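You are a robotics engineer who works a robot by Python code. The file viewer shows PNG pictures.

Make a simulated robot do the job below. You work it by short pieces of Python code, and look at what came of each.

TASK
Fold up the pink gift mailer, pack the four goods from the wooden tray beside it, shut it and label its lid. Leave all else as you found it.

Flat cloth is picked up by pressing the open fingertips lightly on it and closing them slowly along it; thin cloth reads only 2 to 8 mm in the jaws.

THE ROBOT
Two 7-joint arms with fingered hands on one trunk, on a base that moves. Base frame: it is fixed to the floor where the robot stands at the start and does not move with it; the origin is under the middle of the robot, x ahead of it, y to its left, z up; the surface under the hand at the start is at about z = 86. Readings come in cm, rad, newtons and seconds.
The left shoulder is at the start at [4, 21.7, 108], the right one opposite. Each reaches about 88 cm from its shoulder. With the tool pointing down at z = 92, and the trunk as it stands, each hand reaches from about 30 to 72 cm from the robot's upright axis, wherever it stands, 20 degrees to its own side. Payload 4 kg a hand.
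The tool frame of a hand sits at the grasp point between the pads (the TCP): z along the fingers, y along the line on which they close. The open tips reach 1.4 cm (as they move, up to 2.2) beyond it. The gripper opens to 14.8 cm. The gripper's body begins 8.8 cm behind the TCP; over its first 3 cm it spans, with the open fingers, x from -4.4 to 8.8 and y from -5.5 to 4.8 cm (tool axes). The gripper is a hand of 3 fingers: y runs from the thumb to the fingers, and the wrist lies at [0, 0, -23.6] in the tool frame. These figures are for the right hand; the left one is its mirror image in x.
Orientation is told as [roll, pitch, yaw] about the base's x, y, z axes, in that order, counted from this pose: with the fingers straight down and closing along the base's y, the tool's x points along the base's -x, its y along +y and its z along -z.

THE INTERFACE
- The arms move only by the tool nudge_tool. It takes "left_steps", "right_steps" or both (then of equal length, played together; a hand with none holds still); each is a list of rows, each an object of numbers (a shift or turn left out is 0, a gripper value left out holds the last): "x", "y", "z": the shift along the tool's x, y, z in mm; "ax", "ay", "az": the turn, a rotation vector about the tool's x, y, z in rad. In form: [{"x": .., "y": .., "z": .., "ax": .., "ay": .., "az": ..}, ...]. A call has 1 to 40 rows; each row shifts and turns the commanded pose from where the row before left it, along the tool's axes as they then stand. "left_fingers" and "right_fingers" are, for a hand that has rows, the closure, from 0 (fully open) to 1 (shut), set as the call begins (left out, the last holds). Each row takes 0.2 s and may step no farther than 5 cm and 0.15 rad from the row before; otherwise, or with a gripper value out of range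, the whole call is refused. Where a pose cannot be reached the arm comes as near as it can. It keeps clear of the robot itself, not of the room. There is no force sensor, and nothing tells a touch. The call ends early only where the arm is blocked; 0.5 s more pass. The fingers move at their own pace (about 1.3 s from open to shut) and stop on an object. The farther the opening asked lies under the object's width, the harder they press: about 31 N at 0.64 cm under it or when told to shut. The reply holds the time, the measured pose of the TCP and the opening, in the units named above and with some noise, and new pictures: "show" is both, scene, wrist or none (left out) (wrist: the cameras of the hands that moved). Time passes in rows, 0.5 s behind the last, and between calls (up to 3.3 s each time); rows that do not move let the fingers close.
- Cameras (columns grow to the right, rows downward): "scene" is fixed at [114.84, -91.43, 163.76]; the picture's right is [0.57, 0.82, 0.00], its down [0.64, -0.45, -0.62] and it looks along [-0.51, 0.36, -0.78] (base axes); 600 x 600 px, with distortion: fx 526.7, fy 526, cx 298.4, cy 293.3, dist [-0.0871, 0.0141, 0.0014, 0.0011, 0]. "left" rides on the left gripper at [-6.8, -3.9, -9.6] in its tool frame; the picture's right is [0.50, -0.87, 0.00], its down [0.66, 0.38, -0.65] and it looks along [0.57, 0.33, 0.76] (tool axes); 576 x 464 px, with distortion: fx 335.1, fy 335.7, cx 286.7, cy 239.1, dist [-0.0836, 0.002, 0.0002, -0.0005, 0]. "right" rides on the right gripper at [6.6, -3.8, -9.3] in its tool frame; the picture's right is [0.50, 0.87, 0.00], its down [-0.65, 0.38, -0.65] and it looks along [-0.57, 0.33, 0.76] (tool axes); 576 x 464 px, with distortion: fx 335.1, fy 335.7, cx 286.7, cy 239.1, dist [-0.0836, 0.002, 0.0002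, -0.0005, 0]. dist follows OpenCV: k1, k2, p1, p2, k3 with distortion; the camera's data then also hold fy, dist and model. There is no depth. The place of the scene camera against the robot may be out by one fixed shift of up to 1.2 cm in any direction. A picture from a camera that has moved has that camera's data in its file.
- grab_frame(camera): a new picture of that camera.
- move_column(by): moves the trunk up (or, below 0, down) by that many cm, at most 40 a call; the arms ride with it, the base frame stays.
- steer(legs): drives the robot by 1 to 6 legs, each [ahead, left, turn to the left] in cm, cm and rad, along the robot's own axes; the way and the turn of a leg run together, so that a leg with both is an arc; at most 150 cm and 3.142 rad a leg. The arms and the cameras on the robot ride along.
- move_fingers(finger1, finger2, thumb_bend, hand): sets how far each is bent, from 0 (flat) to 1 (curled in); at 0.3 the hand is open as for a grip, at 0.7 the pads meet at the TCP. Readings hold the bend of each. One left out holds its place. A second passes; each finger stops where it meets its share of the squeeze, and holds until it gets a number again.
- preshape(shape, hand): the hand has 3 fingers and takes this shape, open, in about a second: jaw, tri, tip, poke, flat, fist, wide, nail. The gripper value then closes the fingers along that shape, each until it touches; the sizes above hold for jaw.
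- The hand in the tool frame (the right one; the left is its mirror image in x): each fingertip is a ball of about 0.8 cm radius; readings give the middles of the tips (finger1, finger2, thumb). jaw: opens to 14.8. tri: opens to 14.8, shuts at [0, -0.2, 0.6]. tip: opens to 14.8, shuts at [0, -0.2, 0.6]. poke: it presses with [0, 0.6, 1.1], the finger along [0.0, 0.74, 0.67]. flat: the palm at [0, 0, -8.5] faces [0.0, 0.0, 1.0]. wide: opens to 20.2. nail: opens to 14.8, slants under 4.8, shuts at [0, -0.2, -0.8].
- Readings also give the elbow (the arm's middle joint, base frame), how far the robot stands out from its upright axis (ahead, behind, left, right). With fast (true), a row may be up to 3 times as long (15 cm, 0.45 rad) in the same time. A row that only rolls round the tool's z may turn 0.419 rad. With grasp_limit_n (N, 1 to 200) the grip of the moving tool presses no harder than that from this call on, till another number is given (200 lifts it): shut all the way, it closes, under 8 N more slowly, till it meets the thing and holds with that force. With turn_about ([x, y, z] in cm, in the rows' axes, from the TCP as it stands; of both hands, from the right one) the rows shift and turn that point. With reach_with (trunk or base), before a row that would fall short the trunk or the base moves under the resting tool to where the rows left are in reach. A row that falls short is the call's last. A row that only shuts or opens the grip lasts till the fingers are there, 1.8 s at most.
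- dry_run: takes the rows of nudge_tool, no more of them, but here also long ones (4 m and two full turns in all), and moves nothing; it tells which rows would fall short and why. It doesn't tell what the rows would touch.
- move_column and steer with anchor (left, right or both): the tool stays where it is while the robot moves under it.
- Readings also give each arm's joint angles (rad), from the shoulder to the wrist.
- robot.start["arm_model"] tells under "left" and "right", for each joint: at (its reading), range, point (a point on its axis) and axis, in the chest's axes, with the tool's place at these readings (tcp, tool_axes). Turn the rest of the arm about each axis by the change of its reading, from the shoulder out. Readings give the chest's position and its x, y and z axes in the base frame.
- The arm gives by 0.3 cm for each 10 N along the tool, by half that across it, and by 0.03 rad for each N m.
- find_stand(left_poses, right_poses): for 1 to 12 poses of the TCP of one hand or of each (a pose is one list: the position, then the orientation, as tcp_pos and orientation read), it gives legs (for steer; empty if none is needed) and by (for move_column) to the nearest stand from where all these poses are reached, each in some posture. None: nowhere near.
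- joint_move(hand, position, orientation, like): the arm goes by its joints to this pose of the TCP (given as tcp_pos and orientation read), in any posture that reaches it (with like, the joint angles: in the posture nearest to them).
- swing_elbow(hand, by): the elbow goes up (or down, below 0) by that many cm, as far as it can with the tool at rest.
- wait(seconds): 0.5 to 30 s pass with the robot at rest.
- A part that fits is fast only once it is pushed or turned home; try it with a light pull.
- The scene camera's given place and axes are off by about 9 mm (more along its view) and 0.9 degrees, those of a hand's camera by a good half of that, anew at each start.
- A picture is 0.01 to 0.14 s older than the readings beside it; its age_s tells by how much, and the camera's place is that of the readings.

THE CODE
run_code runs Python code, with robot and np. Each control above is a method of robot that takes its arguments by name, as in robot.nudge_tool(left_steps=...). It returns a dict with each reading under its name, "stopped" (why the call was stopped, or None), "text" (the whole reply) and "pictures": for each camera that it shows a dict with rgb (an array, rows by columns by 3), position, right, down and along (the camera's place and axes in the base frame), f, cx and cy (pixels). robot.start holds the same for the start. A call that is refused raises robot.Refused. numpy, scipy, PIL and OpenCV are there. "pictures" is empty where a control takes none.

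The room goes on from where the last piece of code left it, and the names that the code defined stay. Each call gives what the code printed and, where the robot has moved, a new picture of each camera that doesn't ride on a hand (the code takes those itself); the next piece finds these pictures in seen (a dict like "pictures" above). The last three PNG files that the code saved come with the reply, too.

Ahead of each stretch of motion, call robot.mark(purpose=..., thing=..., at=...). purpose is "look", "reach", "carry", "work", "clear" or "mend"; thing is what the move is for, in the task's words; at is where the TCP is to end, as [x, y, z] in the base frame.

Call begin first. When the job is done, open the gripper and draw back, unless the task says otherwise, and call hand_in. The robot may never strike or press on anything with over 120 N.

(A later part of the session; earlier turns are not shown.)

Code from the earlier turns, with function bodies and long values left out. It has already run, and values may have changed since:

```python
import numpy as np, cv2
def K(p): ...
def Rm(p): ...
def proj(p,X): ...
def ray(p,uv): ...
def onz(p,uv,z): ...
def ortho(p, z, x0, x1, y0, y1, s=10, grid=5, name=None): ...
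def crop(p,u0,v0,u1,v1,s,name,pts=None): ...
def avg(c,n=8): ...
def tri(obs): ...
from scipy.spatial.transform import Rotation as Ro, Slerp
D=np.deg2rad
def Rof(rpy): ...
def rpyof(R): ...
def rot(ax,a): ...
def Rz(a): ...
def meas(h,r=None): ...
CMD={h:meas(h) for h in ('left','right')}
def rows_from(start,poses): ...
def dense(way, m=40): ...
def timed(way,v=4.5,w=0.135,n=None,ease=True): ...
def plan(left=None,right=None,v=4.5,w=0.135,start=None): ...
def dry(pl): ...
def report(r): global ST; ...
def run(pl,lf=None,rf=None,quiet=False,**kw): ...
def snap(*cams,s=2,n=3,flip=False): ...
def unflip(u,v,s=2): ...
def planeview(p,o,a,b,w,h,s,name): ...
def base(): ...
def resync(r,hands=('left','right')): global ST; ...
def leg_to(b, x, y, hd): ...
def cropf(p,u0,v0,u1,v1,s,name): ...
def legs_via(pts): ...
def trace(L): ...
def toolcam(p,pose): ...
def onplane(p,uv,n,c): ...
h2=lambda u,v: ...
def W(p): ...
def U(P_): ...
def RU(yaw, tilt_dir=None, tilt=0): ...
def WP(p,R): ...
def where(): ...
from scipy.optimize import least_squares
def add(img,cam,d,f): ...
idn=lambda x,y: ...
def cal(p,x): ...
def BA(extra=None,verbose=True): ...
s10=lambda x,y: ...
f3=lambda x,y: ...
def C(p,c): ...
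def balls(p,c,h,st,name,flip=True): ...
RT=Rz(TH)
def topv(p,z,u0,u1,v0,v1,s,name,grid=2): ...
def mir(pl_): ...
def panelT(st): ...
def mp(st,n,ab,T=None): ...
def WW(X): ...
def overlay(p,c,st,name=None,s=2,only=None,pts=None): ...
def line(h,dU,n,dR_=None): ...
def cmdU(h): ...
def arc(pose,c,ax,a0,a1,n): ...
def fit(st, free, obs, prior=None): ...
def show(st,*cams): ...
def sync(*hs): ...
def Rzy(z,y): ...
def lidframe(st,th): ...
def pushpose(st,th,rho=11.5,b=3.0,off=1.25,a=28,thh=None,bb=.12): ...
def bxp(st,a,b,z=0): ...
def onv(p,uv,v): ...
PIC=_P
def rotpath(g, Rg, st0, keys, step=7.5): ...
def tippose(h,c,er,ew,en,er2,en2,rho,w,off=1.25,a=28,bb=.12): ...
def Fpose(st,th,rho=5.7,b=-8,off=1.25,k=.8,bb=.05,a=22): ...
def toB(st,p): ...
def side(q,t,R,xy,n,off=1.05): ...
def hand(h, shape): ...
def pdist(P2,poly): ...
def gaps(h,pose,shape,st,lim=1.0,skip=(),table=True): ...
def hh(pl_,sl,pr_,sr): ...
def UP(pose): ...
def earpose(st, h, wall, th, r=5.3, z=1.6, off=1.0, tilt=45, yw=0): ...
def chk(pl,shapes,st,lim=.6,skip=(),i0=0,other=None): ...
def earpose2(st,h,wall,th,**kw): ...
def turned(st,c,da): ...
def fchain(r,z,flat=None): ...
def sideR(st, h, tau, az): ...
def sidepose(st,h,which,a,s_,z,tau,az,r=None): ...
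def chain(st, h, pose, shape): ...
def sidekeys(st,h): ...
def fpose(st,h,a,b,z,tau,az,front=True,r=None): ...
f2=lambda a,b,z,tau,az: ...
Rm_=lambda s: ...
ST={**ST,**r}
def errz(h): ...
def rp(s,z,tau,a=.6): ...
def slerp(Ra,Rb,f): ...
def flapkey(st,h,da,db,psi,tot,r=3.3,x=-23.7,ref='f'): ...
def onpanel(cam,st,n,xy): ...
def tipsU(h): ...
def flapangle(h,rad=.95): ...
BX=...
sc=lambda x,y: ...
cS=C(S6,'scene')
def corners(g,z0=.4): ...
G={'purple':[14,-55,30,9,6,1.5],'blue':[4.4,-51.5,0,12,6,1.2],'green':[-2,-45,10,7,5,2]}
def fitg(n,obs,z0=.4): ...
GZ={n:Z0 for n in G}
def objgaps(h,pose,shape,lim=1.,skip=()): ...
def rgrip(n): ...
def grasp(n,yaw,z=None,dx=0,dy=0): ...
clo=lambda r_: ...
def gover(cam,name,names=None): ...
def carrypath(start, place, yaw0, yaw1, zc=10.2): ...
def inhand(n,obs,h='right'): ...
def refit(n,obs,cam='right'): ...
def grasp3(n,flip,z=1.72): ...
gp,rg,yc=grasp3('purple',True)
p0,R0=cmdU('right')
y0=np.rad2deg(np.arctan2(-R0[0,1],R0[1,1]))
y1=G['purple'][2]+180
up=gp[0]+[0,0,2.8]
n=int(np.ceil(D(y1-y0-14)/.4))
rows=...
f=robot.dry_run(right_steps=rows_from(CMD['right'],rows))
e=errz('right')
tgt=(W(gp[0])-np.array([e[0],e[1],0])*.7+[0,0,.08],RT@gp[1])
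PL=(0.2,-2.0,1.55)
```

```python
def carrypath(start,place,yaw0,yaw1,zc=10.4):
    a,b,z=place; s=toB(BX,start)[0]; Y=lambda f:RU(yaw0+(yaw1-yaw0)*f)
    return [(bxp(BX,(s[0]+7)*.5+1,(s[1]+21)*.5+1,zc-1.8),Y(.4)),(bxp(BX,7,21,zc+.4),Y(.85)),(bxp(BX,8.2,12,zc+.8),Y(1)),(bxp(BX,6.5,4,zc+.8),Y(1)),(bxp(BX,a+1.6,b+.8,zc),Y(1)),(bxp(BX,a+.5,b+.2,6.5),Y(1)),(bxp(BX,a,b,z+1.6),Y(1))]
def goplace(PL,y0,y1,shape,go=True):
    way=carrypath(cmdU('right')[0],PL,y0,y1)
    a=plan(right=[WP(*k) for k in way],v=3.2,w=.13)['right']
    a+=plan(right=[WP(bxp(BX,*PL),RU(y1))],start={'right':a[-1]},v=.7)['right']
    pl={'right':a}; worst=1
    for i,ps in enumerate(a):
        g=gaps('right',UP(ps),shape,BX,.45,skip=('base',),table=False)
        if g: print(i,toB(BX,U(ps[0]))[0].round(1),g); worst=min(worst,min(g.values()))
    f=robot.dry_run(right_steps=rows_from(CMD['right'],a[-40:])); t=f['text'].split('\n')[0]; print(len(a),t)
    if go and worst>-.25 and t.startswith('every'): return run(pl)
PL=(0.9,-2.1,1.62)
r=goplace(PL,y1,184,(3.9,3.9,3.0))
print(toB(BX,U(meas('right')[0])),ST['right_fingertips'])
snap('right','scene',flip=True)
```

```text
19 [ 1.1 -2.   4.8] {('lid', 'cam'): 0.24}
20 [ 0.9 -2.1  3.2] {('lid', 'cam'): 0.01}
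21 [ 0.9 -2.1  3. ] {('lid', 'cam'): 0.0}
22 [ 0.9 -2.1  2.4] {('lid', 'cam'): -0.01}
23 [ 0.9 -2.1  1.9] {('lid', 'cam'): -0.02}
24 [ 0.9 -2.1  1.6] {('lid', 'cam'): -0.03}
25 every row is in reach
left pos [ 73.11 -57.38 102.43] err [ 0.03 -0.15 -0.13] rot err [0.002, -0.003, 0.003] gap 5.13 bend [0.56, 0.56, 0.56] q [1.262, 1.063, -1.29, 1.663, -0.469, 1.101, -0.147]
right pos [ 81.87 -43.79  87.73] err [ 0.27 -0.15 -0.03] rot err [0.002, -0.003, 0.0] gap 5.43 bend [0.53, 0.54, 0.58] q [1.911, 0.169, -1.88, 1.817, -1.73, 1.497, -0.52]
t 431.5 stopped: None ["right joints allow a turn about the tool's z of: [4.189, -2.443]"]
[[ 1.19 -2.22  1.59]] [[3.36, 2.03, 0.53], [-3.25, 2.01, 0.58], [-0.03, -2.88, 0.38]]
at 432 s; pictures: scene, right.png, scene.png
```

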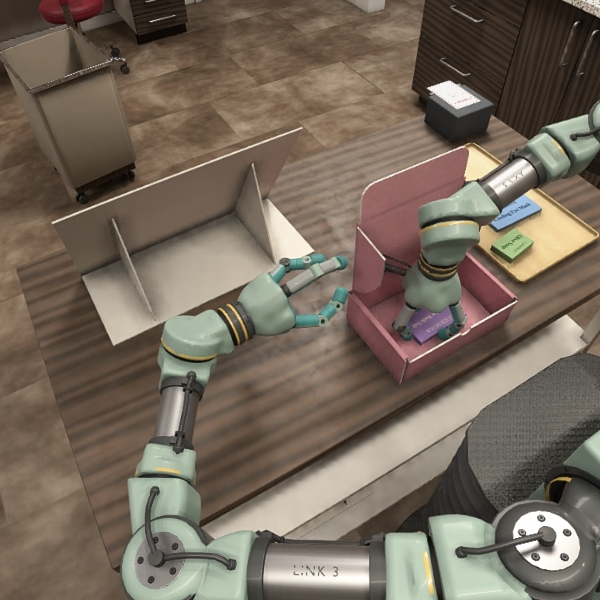

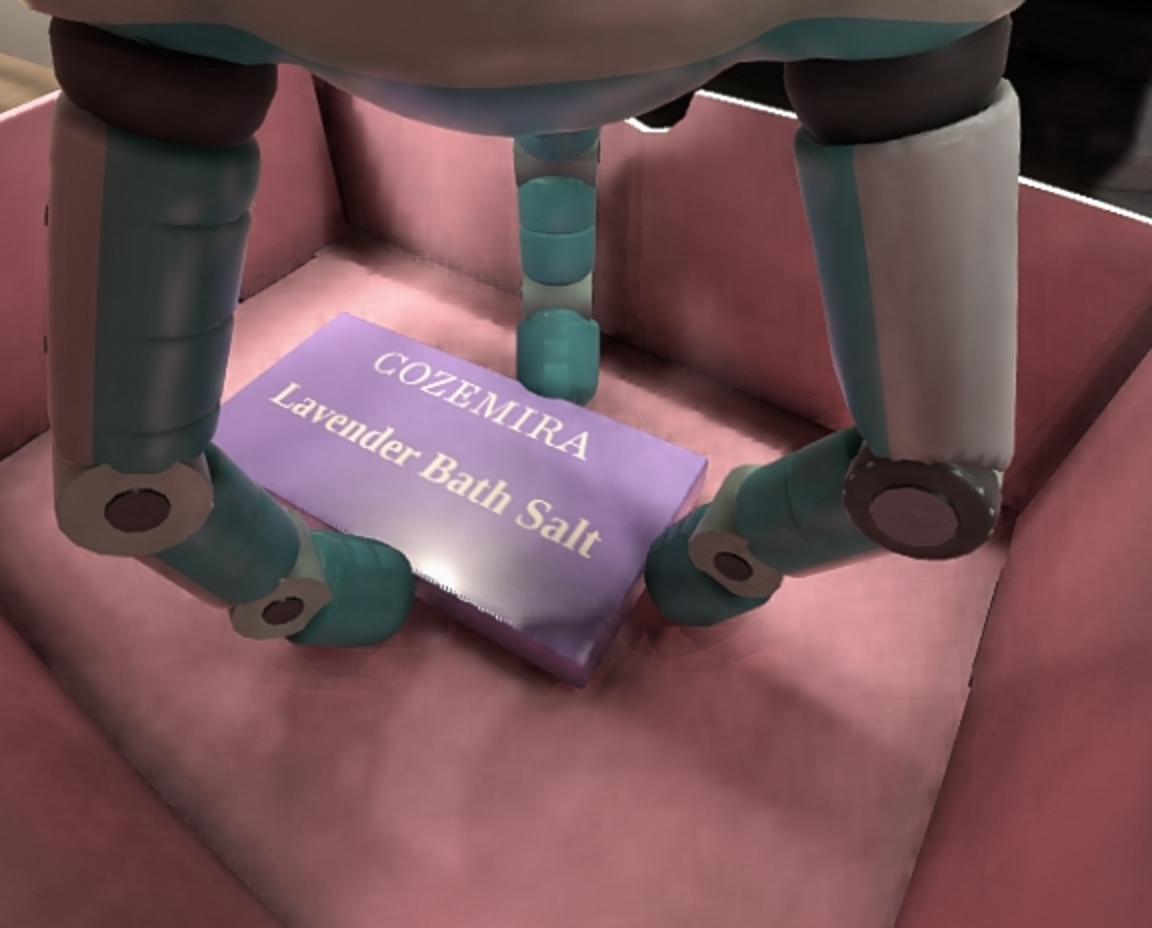

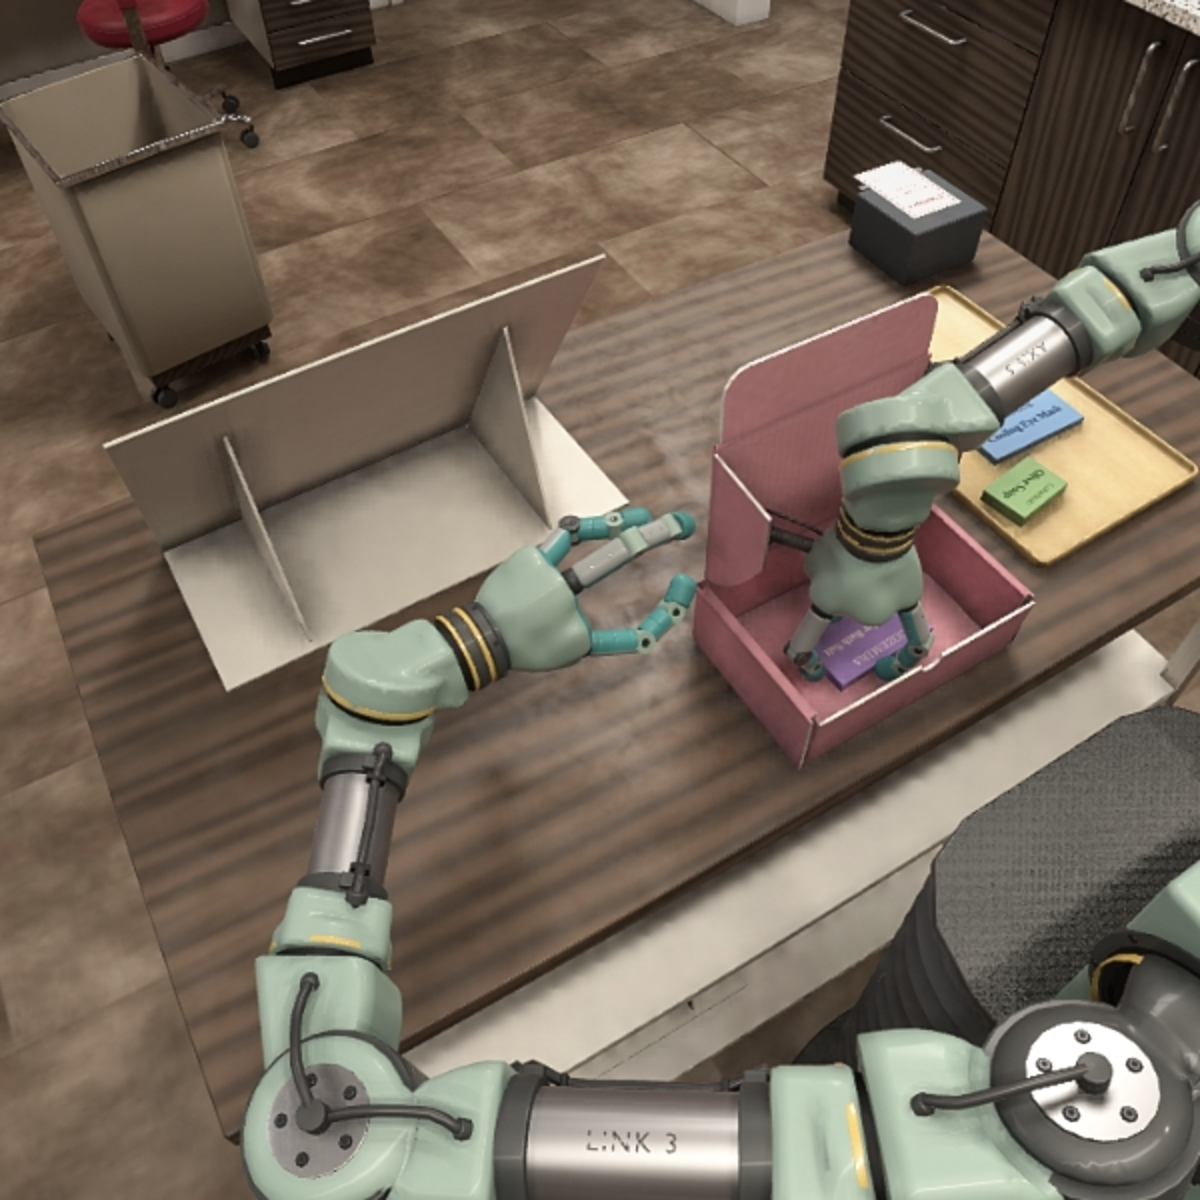

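```python
def outpath(gp,y0,y1,hz=3.6,zc=10.4):
    s=toB(BX,cmdU('right')[0])[0]; a,b,z=s; g=toB(BX,gp[0])[0]; Y=lambda f:RU(y0+(y1-y0)*f)
    return [(bxp(BX,a,b,z+2),Y(0)),(bxp(BX,a+.3,b+.2,max(6.8,z+3.2)),Y(0)),(bxp(BX,a+1.6,b+.8,zc),Y(0)),(bxp(BX,6.5,4,zc+.8),Y(0)),(bxp(BX,8.2,12,zc+.8),Y(0)),(bxp(BX,7,21,zc+.2),Y(.15)),(bxp(BX,g[0]*.7+2.1,g[1]*.7+7.5,8),Y(.8)),(gp[0]+[0,0,hz],Y(1))]
def goout(way,ro,wait=2):
    a=[CMD['right']]*wait+plan(right=[WP(*k) for k in way],v=3.4,w=.14)['right']; worst=1
    for i,ps in enumerate(a):
        g=gaps('right',UP(ps),(ro,)*3,BX,.3,skip=('base',),table=False)
        if g: print(i,toB(BX,U(ps[0]))[0].round(1),g); worst=min(worst,min(g.values()))
    f=robot.dry_run(right_steps=rows_from(CMD['right'],a[-40:])); t=f['text'].split('\n')[0]; print(len(a),t)
    if worst>-.3 and t.startswith('every'): return run({'right':a},rf=clo(ro))
pb=bxp(BX,1.19,-2.22,0)+RU(184)@[0,3.1,0]; G['purple'][:3]=[pb[0],pb[1],4]; GZ['purple']=.17
G['blue'][:2]=[5.3,-52.95]
gp,rg,yc=grasp3('blue',True,z=1.66); print(gp[0],rg,yc,objgaps('right',gp,(4.9,)*3,1.3))
robot.mark(purpose='reach',thing='eye mask box',at=[float(x) for x in W(gp[0])])
r=goout(outpath(gp,184,180),4.9)
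snap('right','scene',flip=True); gover('right','right.png'); gover('scene','scene.png')
```

```text
[  5.31 -49.84   1.66] 4.116312751938183 3.107043377654239 {('blue', 'f1'): 0.5, ('blue', 'f2'): 0.5, ('blue', 'th'): 0.57}
0 [ 0.9 -2.1  1.6] {('lid', 'cam'): -0.03}
1 [ 0.9 -2.1  1.6] {('lid', 'cam'): -0.03}
2 [ 0.9 -2.1  3.3] {('lid', 'cam'): 0.01}
20 every row is in reach
left pos [ 73.05 -57.36 102.37] err [-0.03 -0.13 -0.19] rot err [0.001, -0.002, 0.006] gap 5.13 bend [0.56, 0.56, 0.56] q [1.26, 1.065, -1.29, 1.663, -0.468, 1.103, -0.148]
right pos [ 71.46 -10.17  91.24] err [ 0.25  0.02 -0.16] rot err [0.004, -0.002, 0.002] gap 8.16 bend [0.48, 0.48, 0.48] q [2.005, 0.721, -2.1, 1.435, -1.726, 1.674, -1.477]
t 437.7 stopped: None ["right joints allow a turn about the tool's z of: [4.538, -1.396]"]
at 438 s; pictures: scene, right.png, scene.png
```

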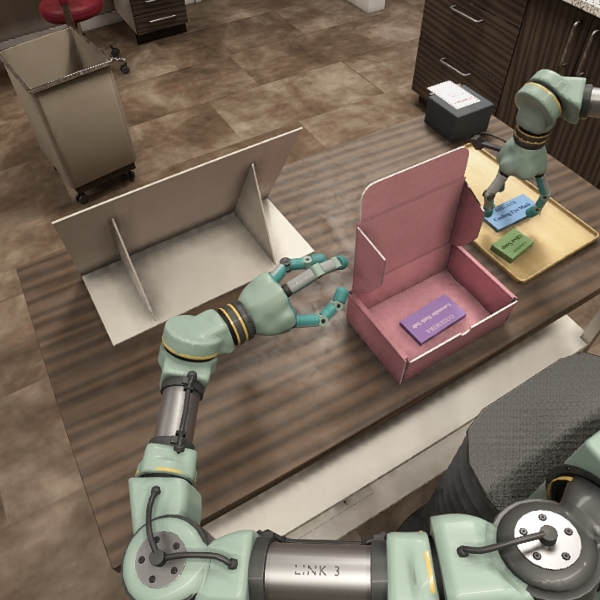

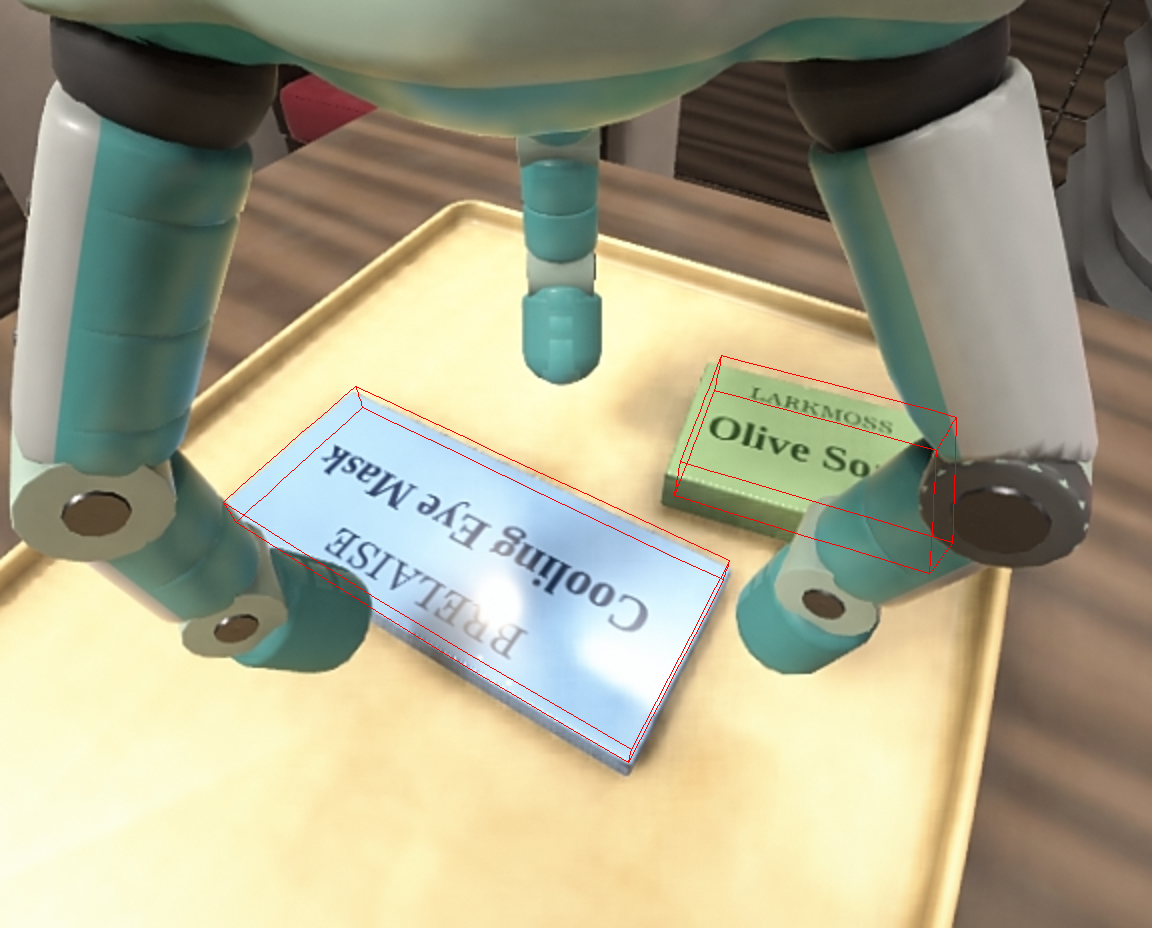

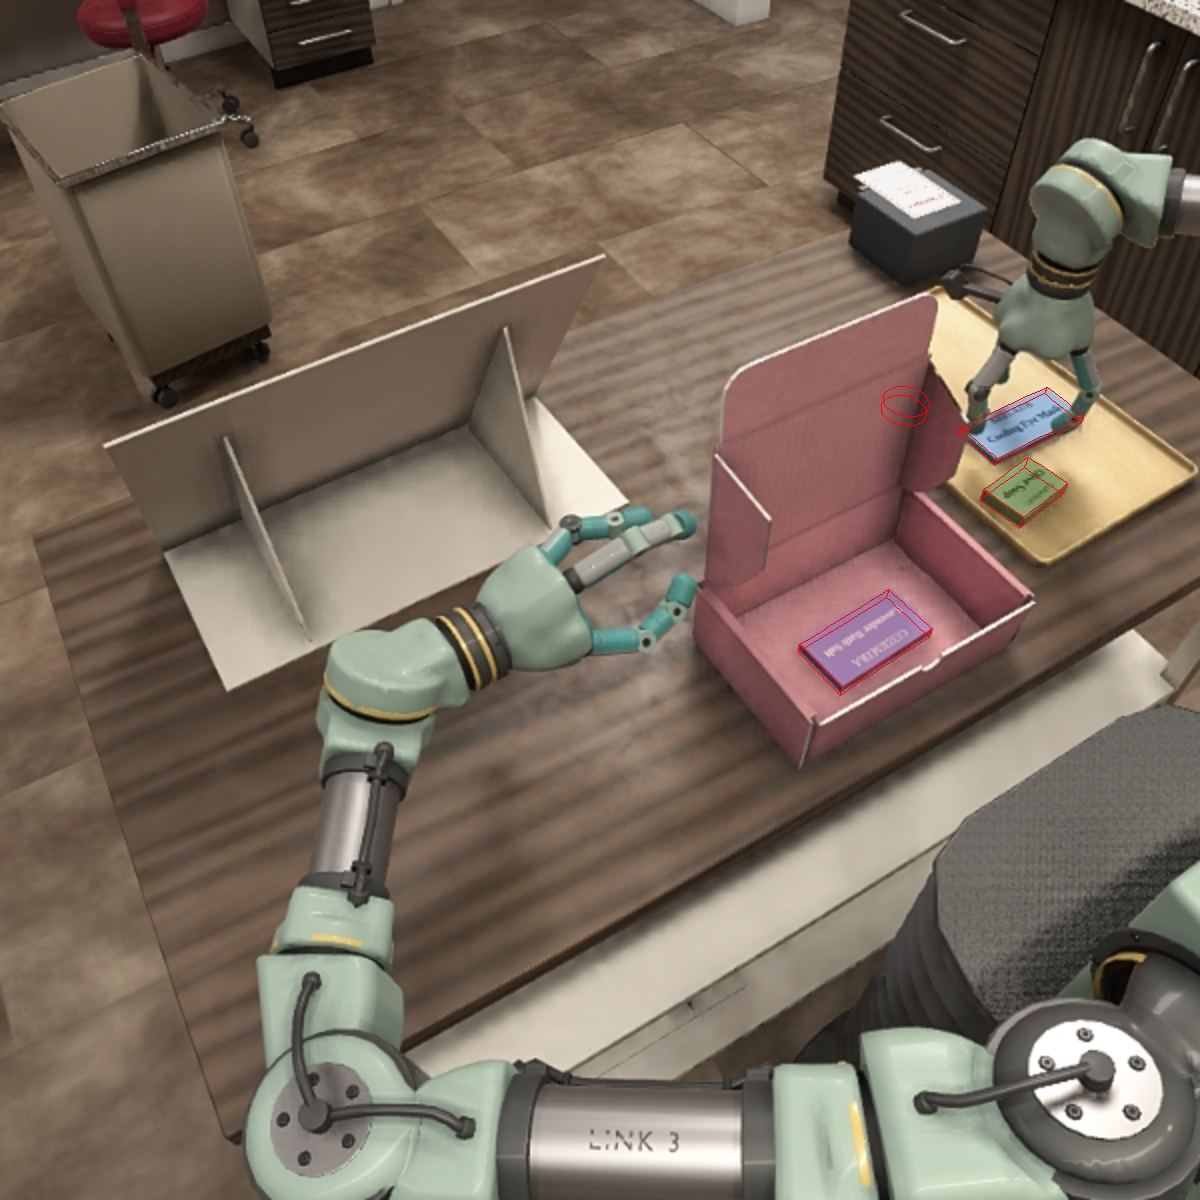

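```python
G['blue'][5]=.92; GZ['blue']=GZ['green']=GZ['tin']=.33
refit('blue',[(1,(356,391)),(2,(729,568)),(3,(630,762))])
G['green'][5]=1.6
refit('green',[(1,(708,364)),(0,(664,474)),(4,(661,504))])
gp,rg,yc=grasp3('blue',True,z=1.64); e=errz('right')
tgt=(W(gp[0])-np.array([e[0],e[1],0])*.8+[0,0,.08],RT@gp[1])
r=run(plan(right=[tgt],v=1.0)); print(U(meas('right')[0]),gp[0])
r=run({'right':[CMD['right']]*2},rf=1.0,grasp_limit_n=10); print(ST['right_fingertips'])
PL=(0.8,-2.9,2.72)
robot.mark(purpose='carry',thing='eye mask box',at=[float(x) for x in W(bxp(BX,*PL))])
r=run({'right':line('right',[-.3,0,2.6],4)}); print(ST['right_fingertips'])
snap('right',flip=True)
```

```text
blue [  5.46 -52.85  -0.36  12.81   5.43   0.92] 0.8
green [ -1.72 -45.83   8.83   7.31   4.83   1.6 ] 1.5
left pos [ 73.07 -57.36 102.38] err [-0.01 -0.13 -0.18] rot err [0.001, -0.002, 0.006] gap 5.13 bend [0.56, 0.56, 0.56] q [1.26, 1.065, -1.29, 1.663, -0.468, 1.103, -0.148]
right pos [ 70.87 -10.31  87.89] err [ 0.04 -0.01  0.03] rot err [-0.002, -0.003, 0.001] gap 8.18 bend [0.48, 0.48, 0.48] q [1.934, 0.723, -2.087, 1.433, -1.737, 1.607, -1.431]
t 439.0 stopped: None ["right joints allow a turn about the tool's z of: [4.538, -1.571]"]
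[  5.63 -49.7    1.75] [  5.48 -49.74   1.64]
left pos [ 73.05 -57.36 102.37] err [-0.03 -0.13 -0.19] rot err [0.001, -0.002, 0.005] gap 5.13 bend [0.56, 0.56, 0.56] q [1.26, 1.063, -1.29, 1.662, -0.469, 1.103, -0.148]
right pos [ 70.86 -10.28  87.84] err [ 0.03  0.02 -0.02] rot err [-0.0, -0.004, 0.001] gap 5.59 bend [0.54, 0.54, 0.57] q [1.932, 0.721, -2.089, 1.429, -1.737, 1.607, -1.433]
t 440.6 stopped: None ["right joints allow a turn about the tool's z of: [4.538, -1.571]"]
[[3.27, 1.69, 0.49], [-3.33, 1.8, 0.46], [0.07, -2.88, 0.4]]
left pos [ 73.05 -57.37 102.37] err [-0.03 -0.14 -0.19] rot err [0.001, -0.002, 0.006] gap 5.13 bend [0.56, 0.56, 0.56] q [1.26, 1.065, -1.29, 1.663, -0.468, 1.103, -0.148]
right pos [ 71.26 -10.3   90.26] err [ 0.13  0.02 -0.2 ] rot err [-0.002, -0.004, 0.001] gap 5.36 bend [0.55, 0.54, 0.58] q [1.984, 0.724, -2.091, 1.438, -1.73, 1.658, -1.457]
t 442.1 stopped: None ["right joints allow a turn about the tool's z of: [4.538, -1.396]"]
[[3.19, 1.71, 0.5], [-3.3, 1.8, 0.6], [0.02, -2.59, 0.36]]
at 442 s; pictures: scene, right.png
```

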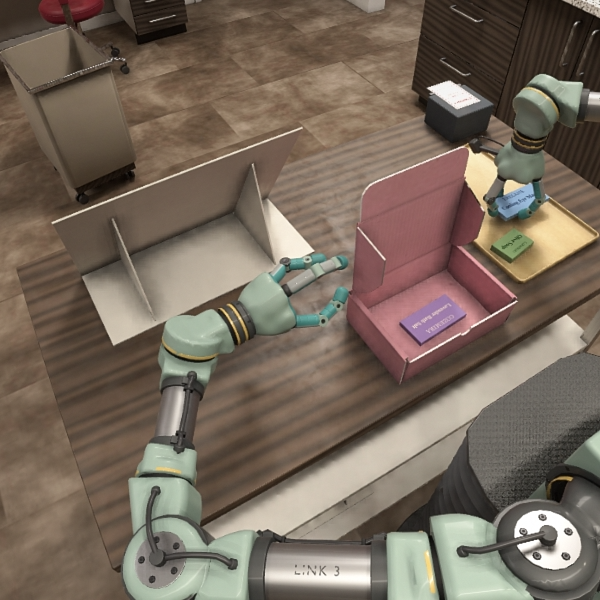

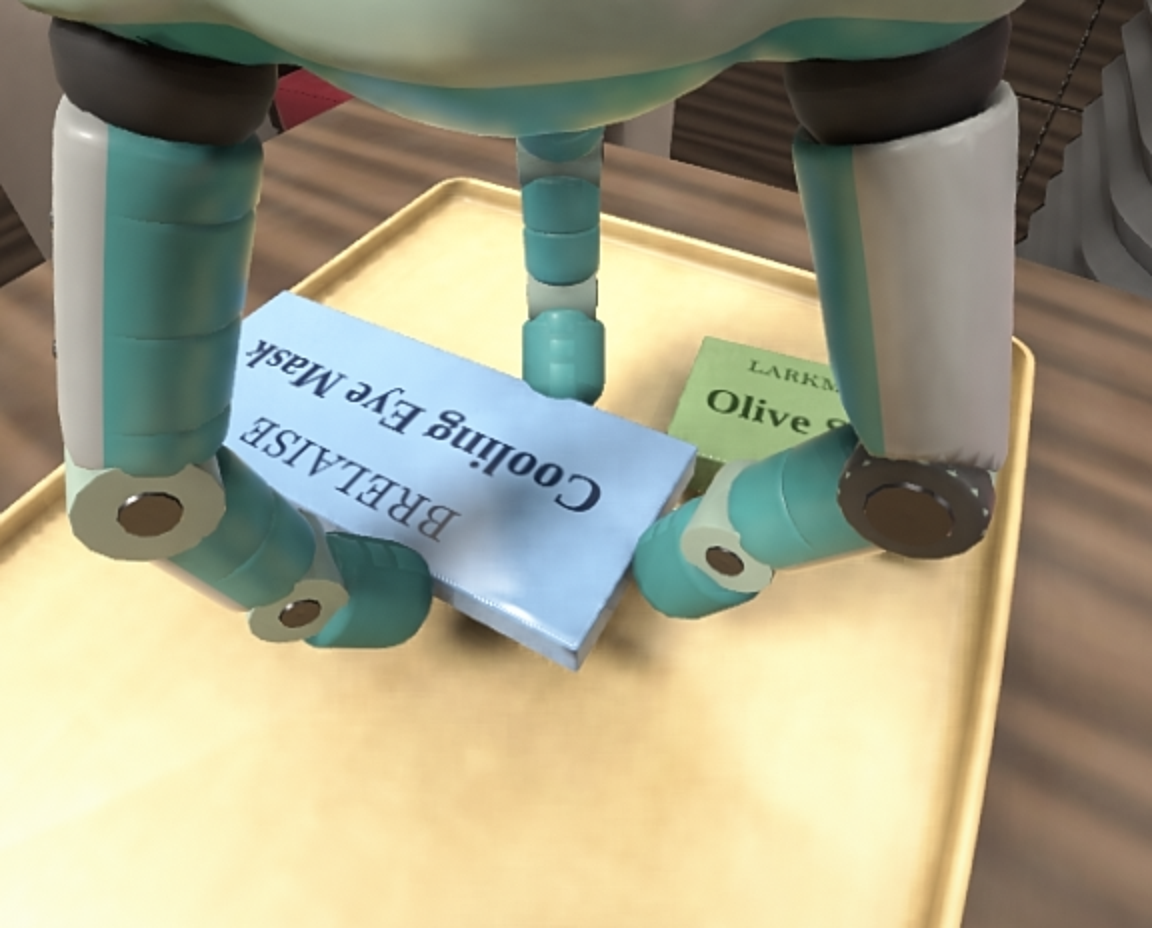

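```python
def inhand(n,obs,yaw,h='right',x0=(0,3,.9)):
    c=C(PIC[h],h); p,R=meas(h); g=G[n]; K_=corners([0,0,0]+list(g[3:]),-g[5]/2); R0=RU(yaw).T
    def f(x):
        X=x[:3]+K_@(Ro.from_rotvec(x[3:]).as_matrix()@R0).T
        return np.concatenate([proj(c,p+R@X[i])[0]-unflip(*xy) for i,xy in obs])
    s=least_squares(f,list(x0)+[0,0,0]); x=s.x; Ro_=Ro.from_rotvec(x[3:]).as_matrix()@R0
    print('centre',x[:3].round(2),'rot',np.rad2deg(x[3:]).round(1),'res',np.abs(s.fun).max().round(1))
    print('tips in object frame',((np.array(ST[h+'_fingertips'])-x[:3])@Ro_).round(2),'half',g[4]/2,g[3]/2,g[5]/2)
    return x
x=inhand('blue',[(1,(285,291)),(2,(696,448)),(3,(574,652)),(7,(576,670))],180)
```

```text
centre [0.26 4.5  0.57] rot [ 1.  -1.1 -0.8] res 0.8
tips in object frame [[ 2.96  2.75  0.08]
 [-3.52  2.75 -0.14]
 [-0.14  7.09  0.09]] half 2.714726843178466 6.403356129592422 0.46
at 442 s; pictures: none, as the robot has not moved
```

```python
PL=(0.8,-2.2,2.58)
r=goplace(PL,179.6,184,(3.8,3.8,2.7))
print(toB(BX,U(meas('right')[0])),ST['right_fingertips'])
snap('right','scene',flip=True)
```

```text
16 [ 1.1 -2.1  5.7] {('lid', 'cam'): 0.28}
17 [ 0.8 -2.2  4.2] {('lid', 'cam'): -0.07}
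18 [ 0.8 -2.2  3.9] {('lid', 'cam'): -0.08}
19 [ 0.8 -2.2  3.4] {('lid', 'cam'): -0.09}
20 [ 0.8 -2.2  2.8] {('lid', 'cam'): -0.1}
21 [ 0.8 -2.2  2.6] {('lid', 'cam'): -0.11}
22 every row is in reach
left pos [ 72.99 -57.33 102.38] err [-0.09 -0.1  -0.18] rot err [0.001, -0.003, 0.003] gap 5.13 bend [0.56, 0.56, 0.56] q [1.26, 1.063, -1.29, 1.663, -0.469, 1.101, -0.148]
right pos [ 81.67 -43.73  88.66] err [ 0.18  0.   -0.06] rot err [0.001, -0.003, 0.001] gap 5.3 bend [0.55, 0.54, 0.58] q [1.927, 0.169, -1.873, 1.806, -1.714, 1.508, -0.536]
t 447.6 stopped: None ["right joints allow a turn about the tool's z of: [4.189, -2.443]"]
[[ 0.98 -2.18  2.52]] [[3.19, 1.71, 0.5], [-3.3, 1.8, 0.6], [0.02, -2.59, 0.36]]
at 448 s; pictures: scene, right.png, scene.png
```

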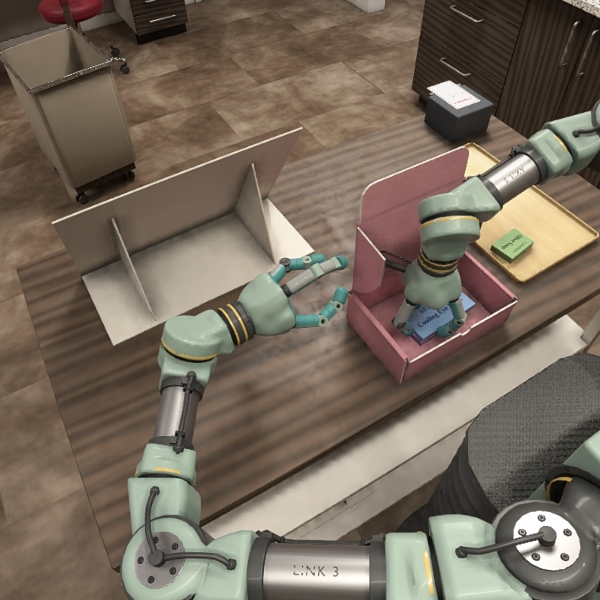

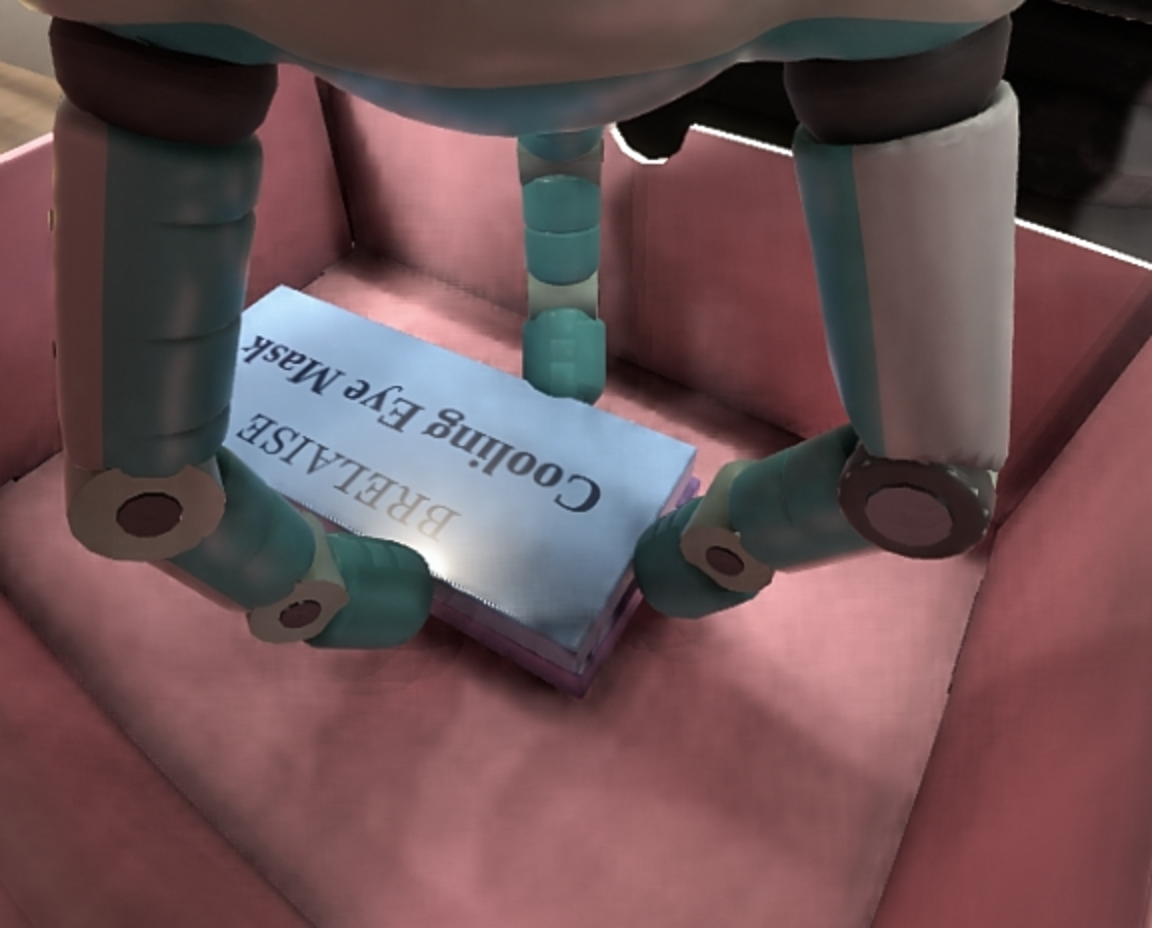

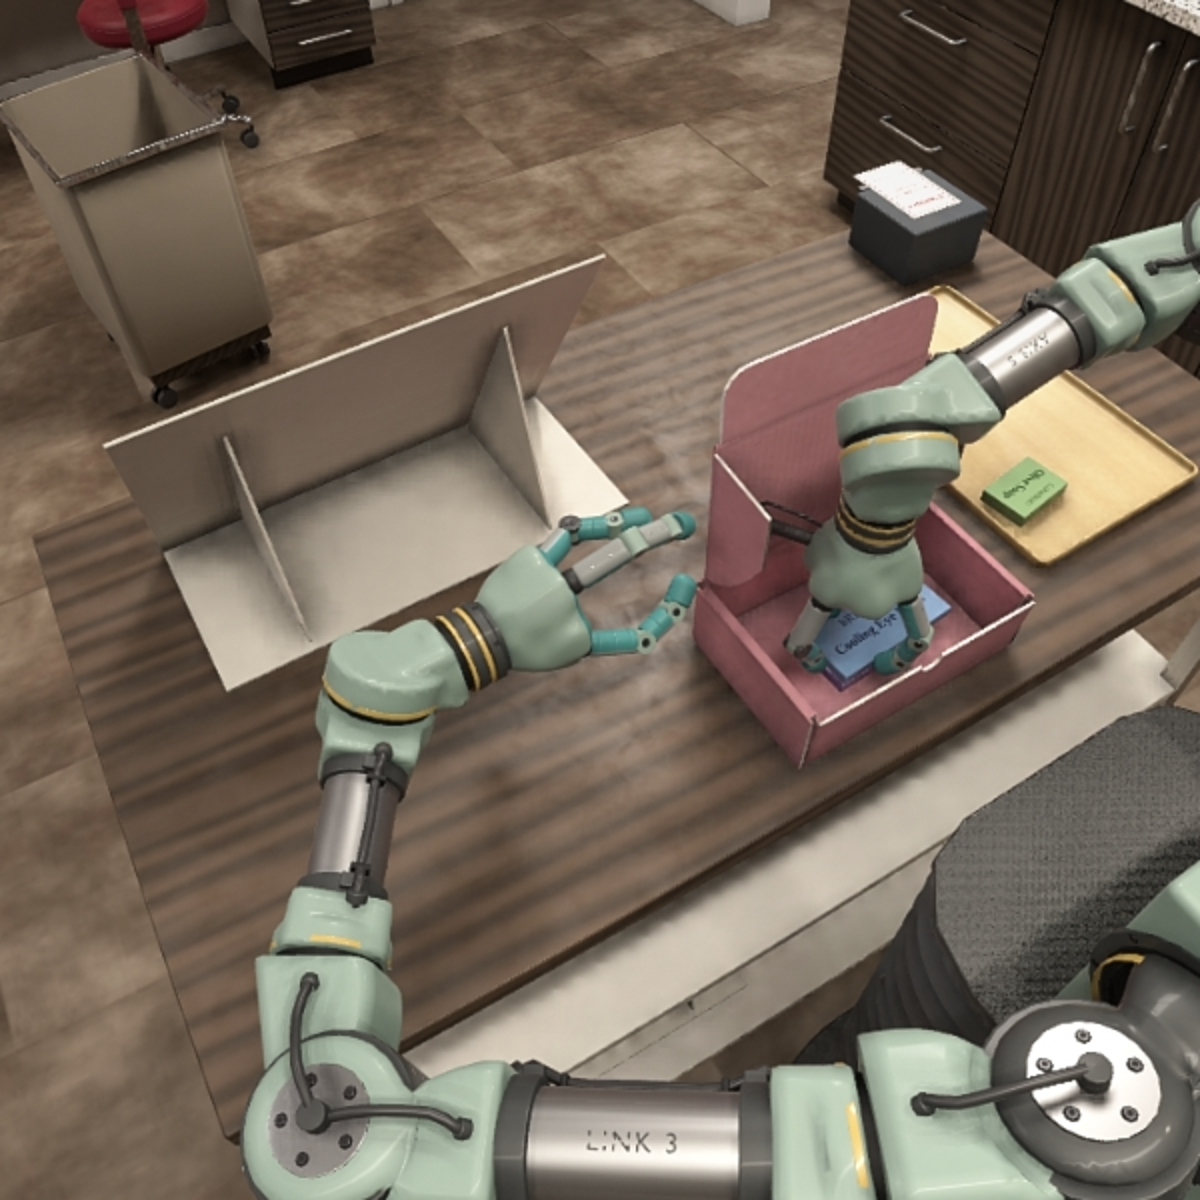

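```python
pb=bxp(BX,.98,-2.18,0)+RU(184)@[.1,4.5,0]; G['blue'][:3]=[pb[0],pb[1],4]; GZ['blue']=1.33
G['green'][:2]=[-1.9,-45.75]
gp,rg,yc=grasp3('green',False,z=1.76); print(gp[0],rg,yc,objgaps('right',gp,(4.7,)*3,1.3))
s=toB(BX,cmdU('right')[0])[0]; a,b,z=s; g=toB(BX,gp[0])[0]; print(g)
way=[(bxp(BX,a,b,z+2),RU(184)),(bxp(BX,a+.4,b+.2,7),RU(184)),(bxp(BX,a+2,b+.8,10.4),RU(182)),(bxp(BX,7,3,11.2),RU(165)),(bxp(BX,9,10,11.2),RU(135)),(bxp(BX,8,17,10.8),RU(100)),(bxp(BX,3.5,23.5,9.5),RU(62)),(bxp(BX,-2,26,7.3),RU(28)),(gp[0]+[0,0,3.6],RU(8.8))]
aa=[CMD['right']]*2+plan(right=[WP(*k) for k in way],v=3.2,w=.145)['right']; print(len(aa))
chk({'right':aa},{'right':(4.7,)*3},BX,lim=.4,skip=('base',),i0=3)
robot.mark(purpose='reach',thing='olive soap',at=[float(x) for x in W(gp[0])])
worst=min([min(gaps('right',UP(ps),(4.7,)*3,BX,1,skip=('base',),table=False).values(),default=1) for ps in aa]); print(worst)
if worst>-.3:
    r=run({'right':aa},rf=clo(4.7))
    snap('right','scene',flip=True); gover('right','right.png'); gover('scene','scene.png')
```

```text
[ -1.79 -46.44   1.76] 3.772059247255091 0.7023898068163872 {('green', 'f1'): 0.62, ('green', 'f2'): 0.62, ('green', 'th'): 0.72}
[-5.33 26.87  1.76]
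27
-0.11
left pos [ 73.01 -57.36 102.25] err [-0.07 -0.13 -0.31] rot err [0.001, -0.001, 0.004] gap 5.13 bend [0.56, 0.56, 0.56] q [1.262, 1.065, -1.29, 1.663, -0.469, 1.103, -0.147]
right pos [ 78.1  -14.11  91.47] err [ 0.13  0.12 -0.03] rot err [-0.001, -0.006, 0.006] gap 7.85 bend [0.49, 0.49, 0.49] q [2.019, 0.831, -1.993, 1.789, -1.82, 1.719, 1.766]
t 454.3 stopped: None ["right joints allow a turn about the tool's z of: [1.222, -4.712]"]
at 454 s; pictures: scene, right.png, scene.png
```

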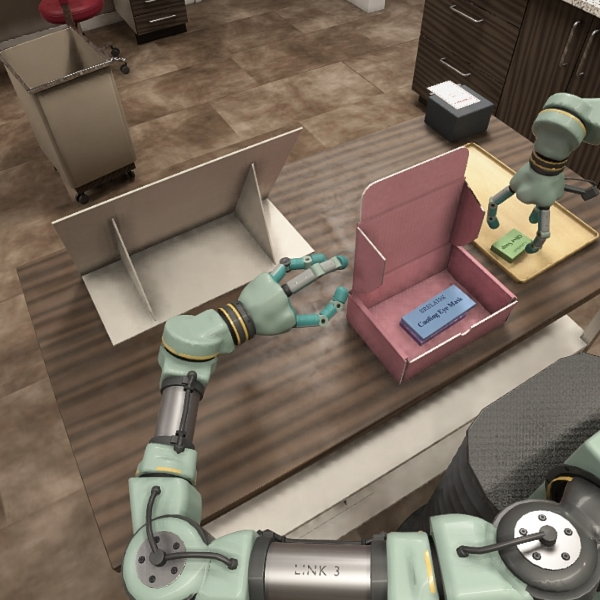

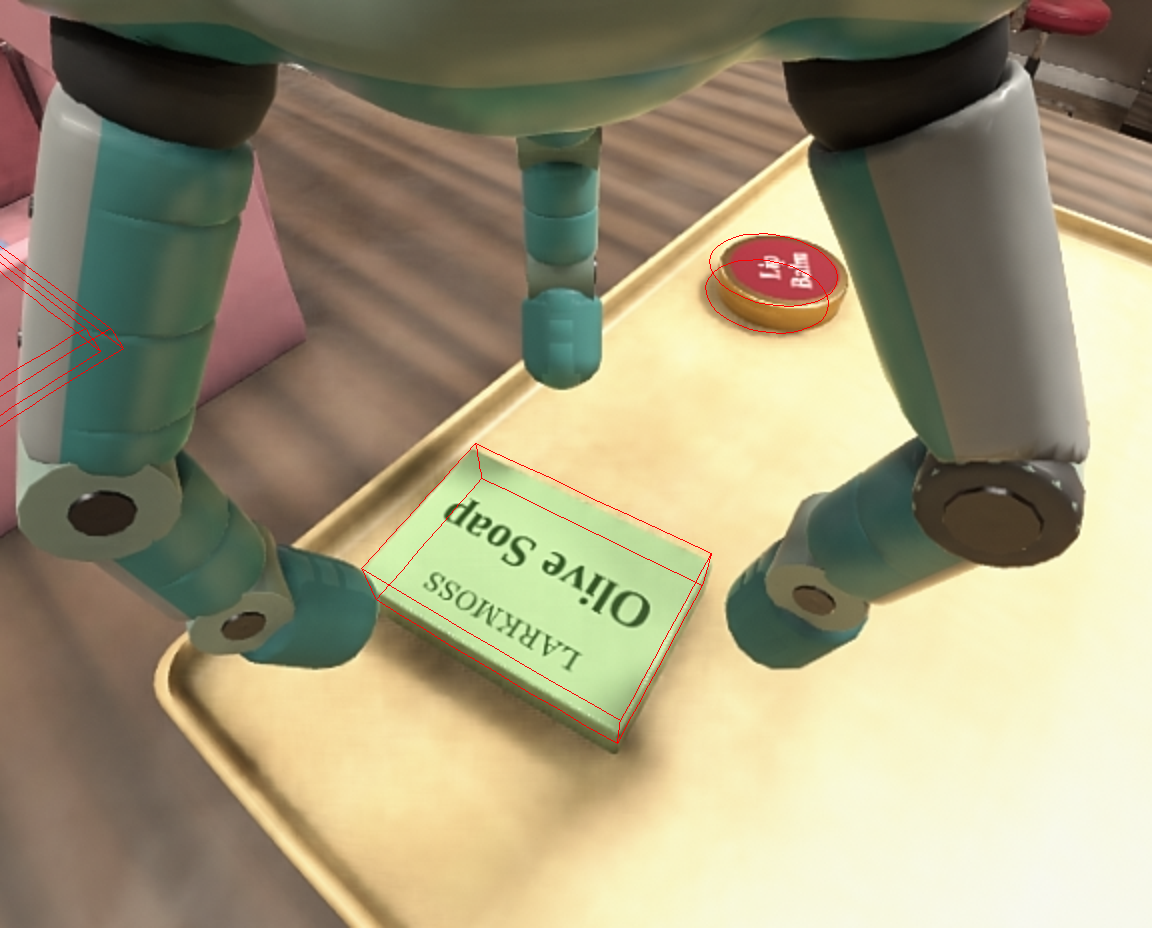

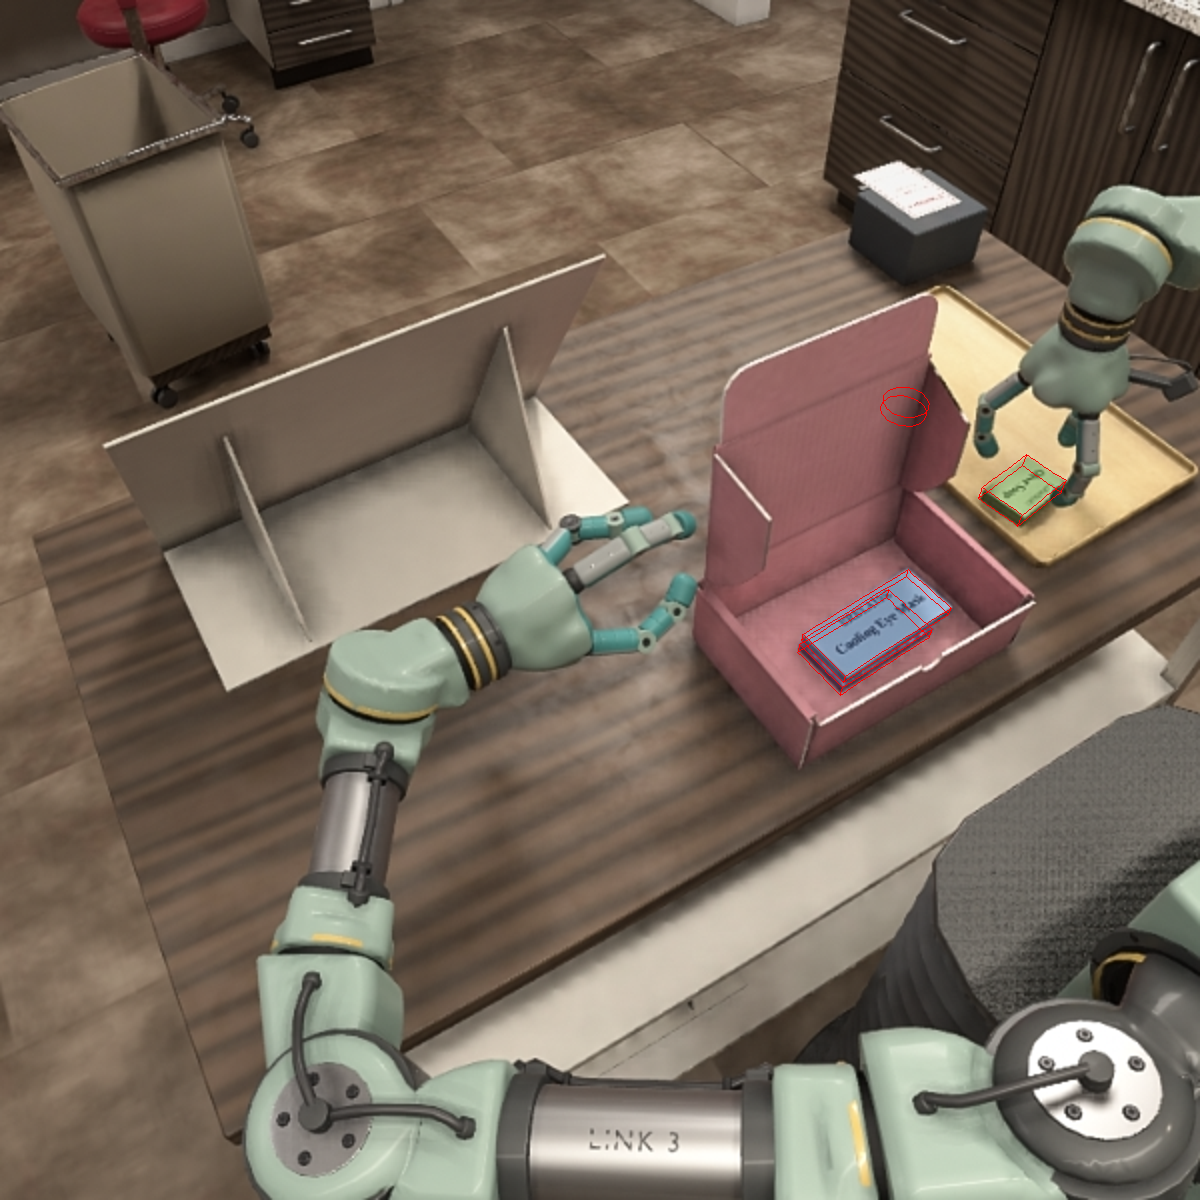

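```python
refit('green',[(3,(472,447)),(0,(710,557)),(1,(618,730)),(2,(360,574))])
c2=C(PIC['right'],'right')
X,res=tri([(cS,sc(252,456)),(c2,unflip(782,269))]); print('tin',U(X),res); TINX=U(X)
print(U(onz(c2,[unflip(716,262),unflip(848,280)],X[2])).round(2))
gp,rg,yc=grasp3('green',False,z=1.8); e=errz('right')
tgt=(W(gp[0])-np.array([e[0],e[1],0])*.5+[0,0,.03],RT@gp[1])
r=run(plan(right=[tgt],v=1.0)); print(U(meas('right')[0]),gp[0])
r=run({'right':[CMD['right']]*2},rf=1.0,grasp_limit_n=10); t0=np.array(ST['right_fingertips']); print(t0)
PL=(0.8,2.9,3.75)
robot.mark(purpose='carry',thing='olive soap',at=[float(x) for x in W(bxp(BX,*PL))])
r=run({'right':line('right',[-.3,0,2.8],3)}); print(ST['right_fingertips'])
snap('right',flip=True)
```

```text
green [ -2.06 -45.83   8.88   7.31   4.83   1.6 ] 1.0
tin [ 14.11 -44.21   1.43] [0.06 0.06]
[[ 12.93 -41.97   1.43]
 [ 15.23 -46.54   1.43]]
left pos [ 73.02 -57.36 102.25] err [-0.06 -0.13 -0.31] rot err [0.001, -0.001, 0.004] gap 5.13 bend [0.56, 0.56, 0.56] q [1.262, 1.065, -1.29, 1.662, -0.469, 1.103, -0.147]
right pos [ 78.15 -14.26  87.97] err [ 0.09 -0.03  0.  ] rot err [-0.001, -0.004, 0.005] gap 7.79 bend [0.49, 0.49, 0.49] q [1.943, 0.84, -1.993, 1.81, -1.857, 1.651, 1.819]
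t 456.3 stopped: None ["right joints allow a turn about the tool's z of: [1.222, -4.712]"]
[ -1.98 -46.43   1.83] [ -1.95 -46.52   1.8 ]
left pos [ 73.02 -57.37 102.25] err [-0.06 -0.14 -0.31] rot err [0.001, -0.001, 0.004] gap 5.13 bend [0.56, 0.56, 0.56] q [1.262, 1.063, -1.29, 1.662, -0.469, 1.103, -0.147]
right pos [ 78.17 -14.28  87.93] err [ 0.11 -0.05 -0.04] rot err [-0.003, -0.004, 0.005] gap 5.16 bend [0.56, 0.56, 0.57] q [1.941, 0.84, -1.993, 1.812, -1.857, 1.649, 1.82]
t 458.2 stopped: None ["right joints allow a turn about the tool's z of: [1.222, -4.712]"]
[[ 2.99  1.55  0.51]
 [-3.1   1.57  0.42]
 [ 0.01 -2.93  0.51]]
left pos [ 73.02 -57.37 102.25] err [-0.06 -0.14 -0.31] rot err [0.001, -0.001, 0.004] gap 5.13 bend [0.56, 0.56, 0.56] q [1.262, 1.065, -1.29, 1.662, -0.469, 1.105, -0.147]
right pos [ 78.52 -14.32  90.59] err [ 0.16 -0.06 -0.18] rot err [-0.001, -0.006, 0.005] gap 5.11 bend [0.56, 0.55, 0.58] q [1.997, 0.841, -1.984, 1.813, -1.838, 1.709, 1.791]
t 459.3 stopped: None ["right joints allow a turn about the tool's z of: [1.222, -4.712]"]
[[2.96, 1.7, 0.55], [-3.11, 1.68, 0.51], [-0.04, -2.8, 0.51]]
at 459 s; pictures: scene, right.png
```

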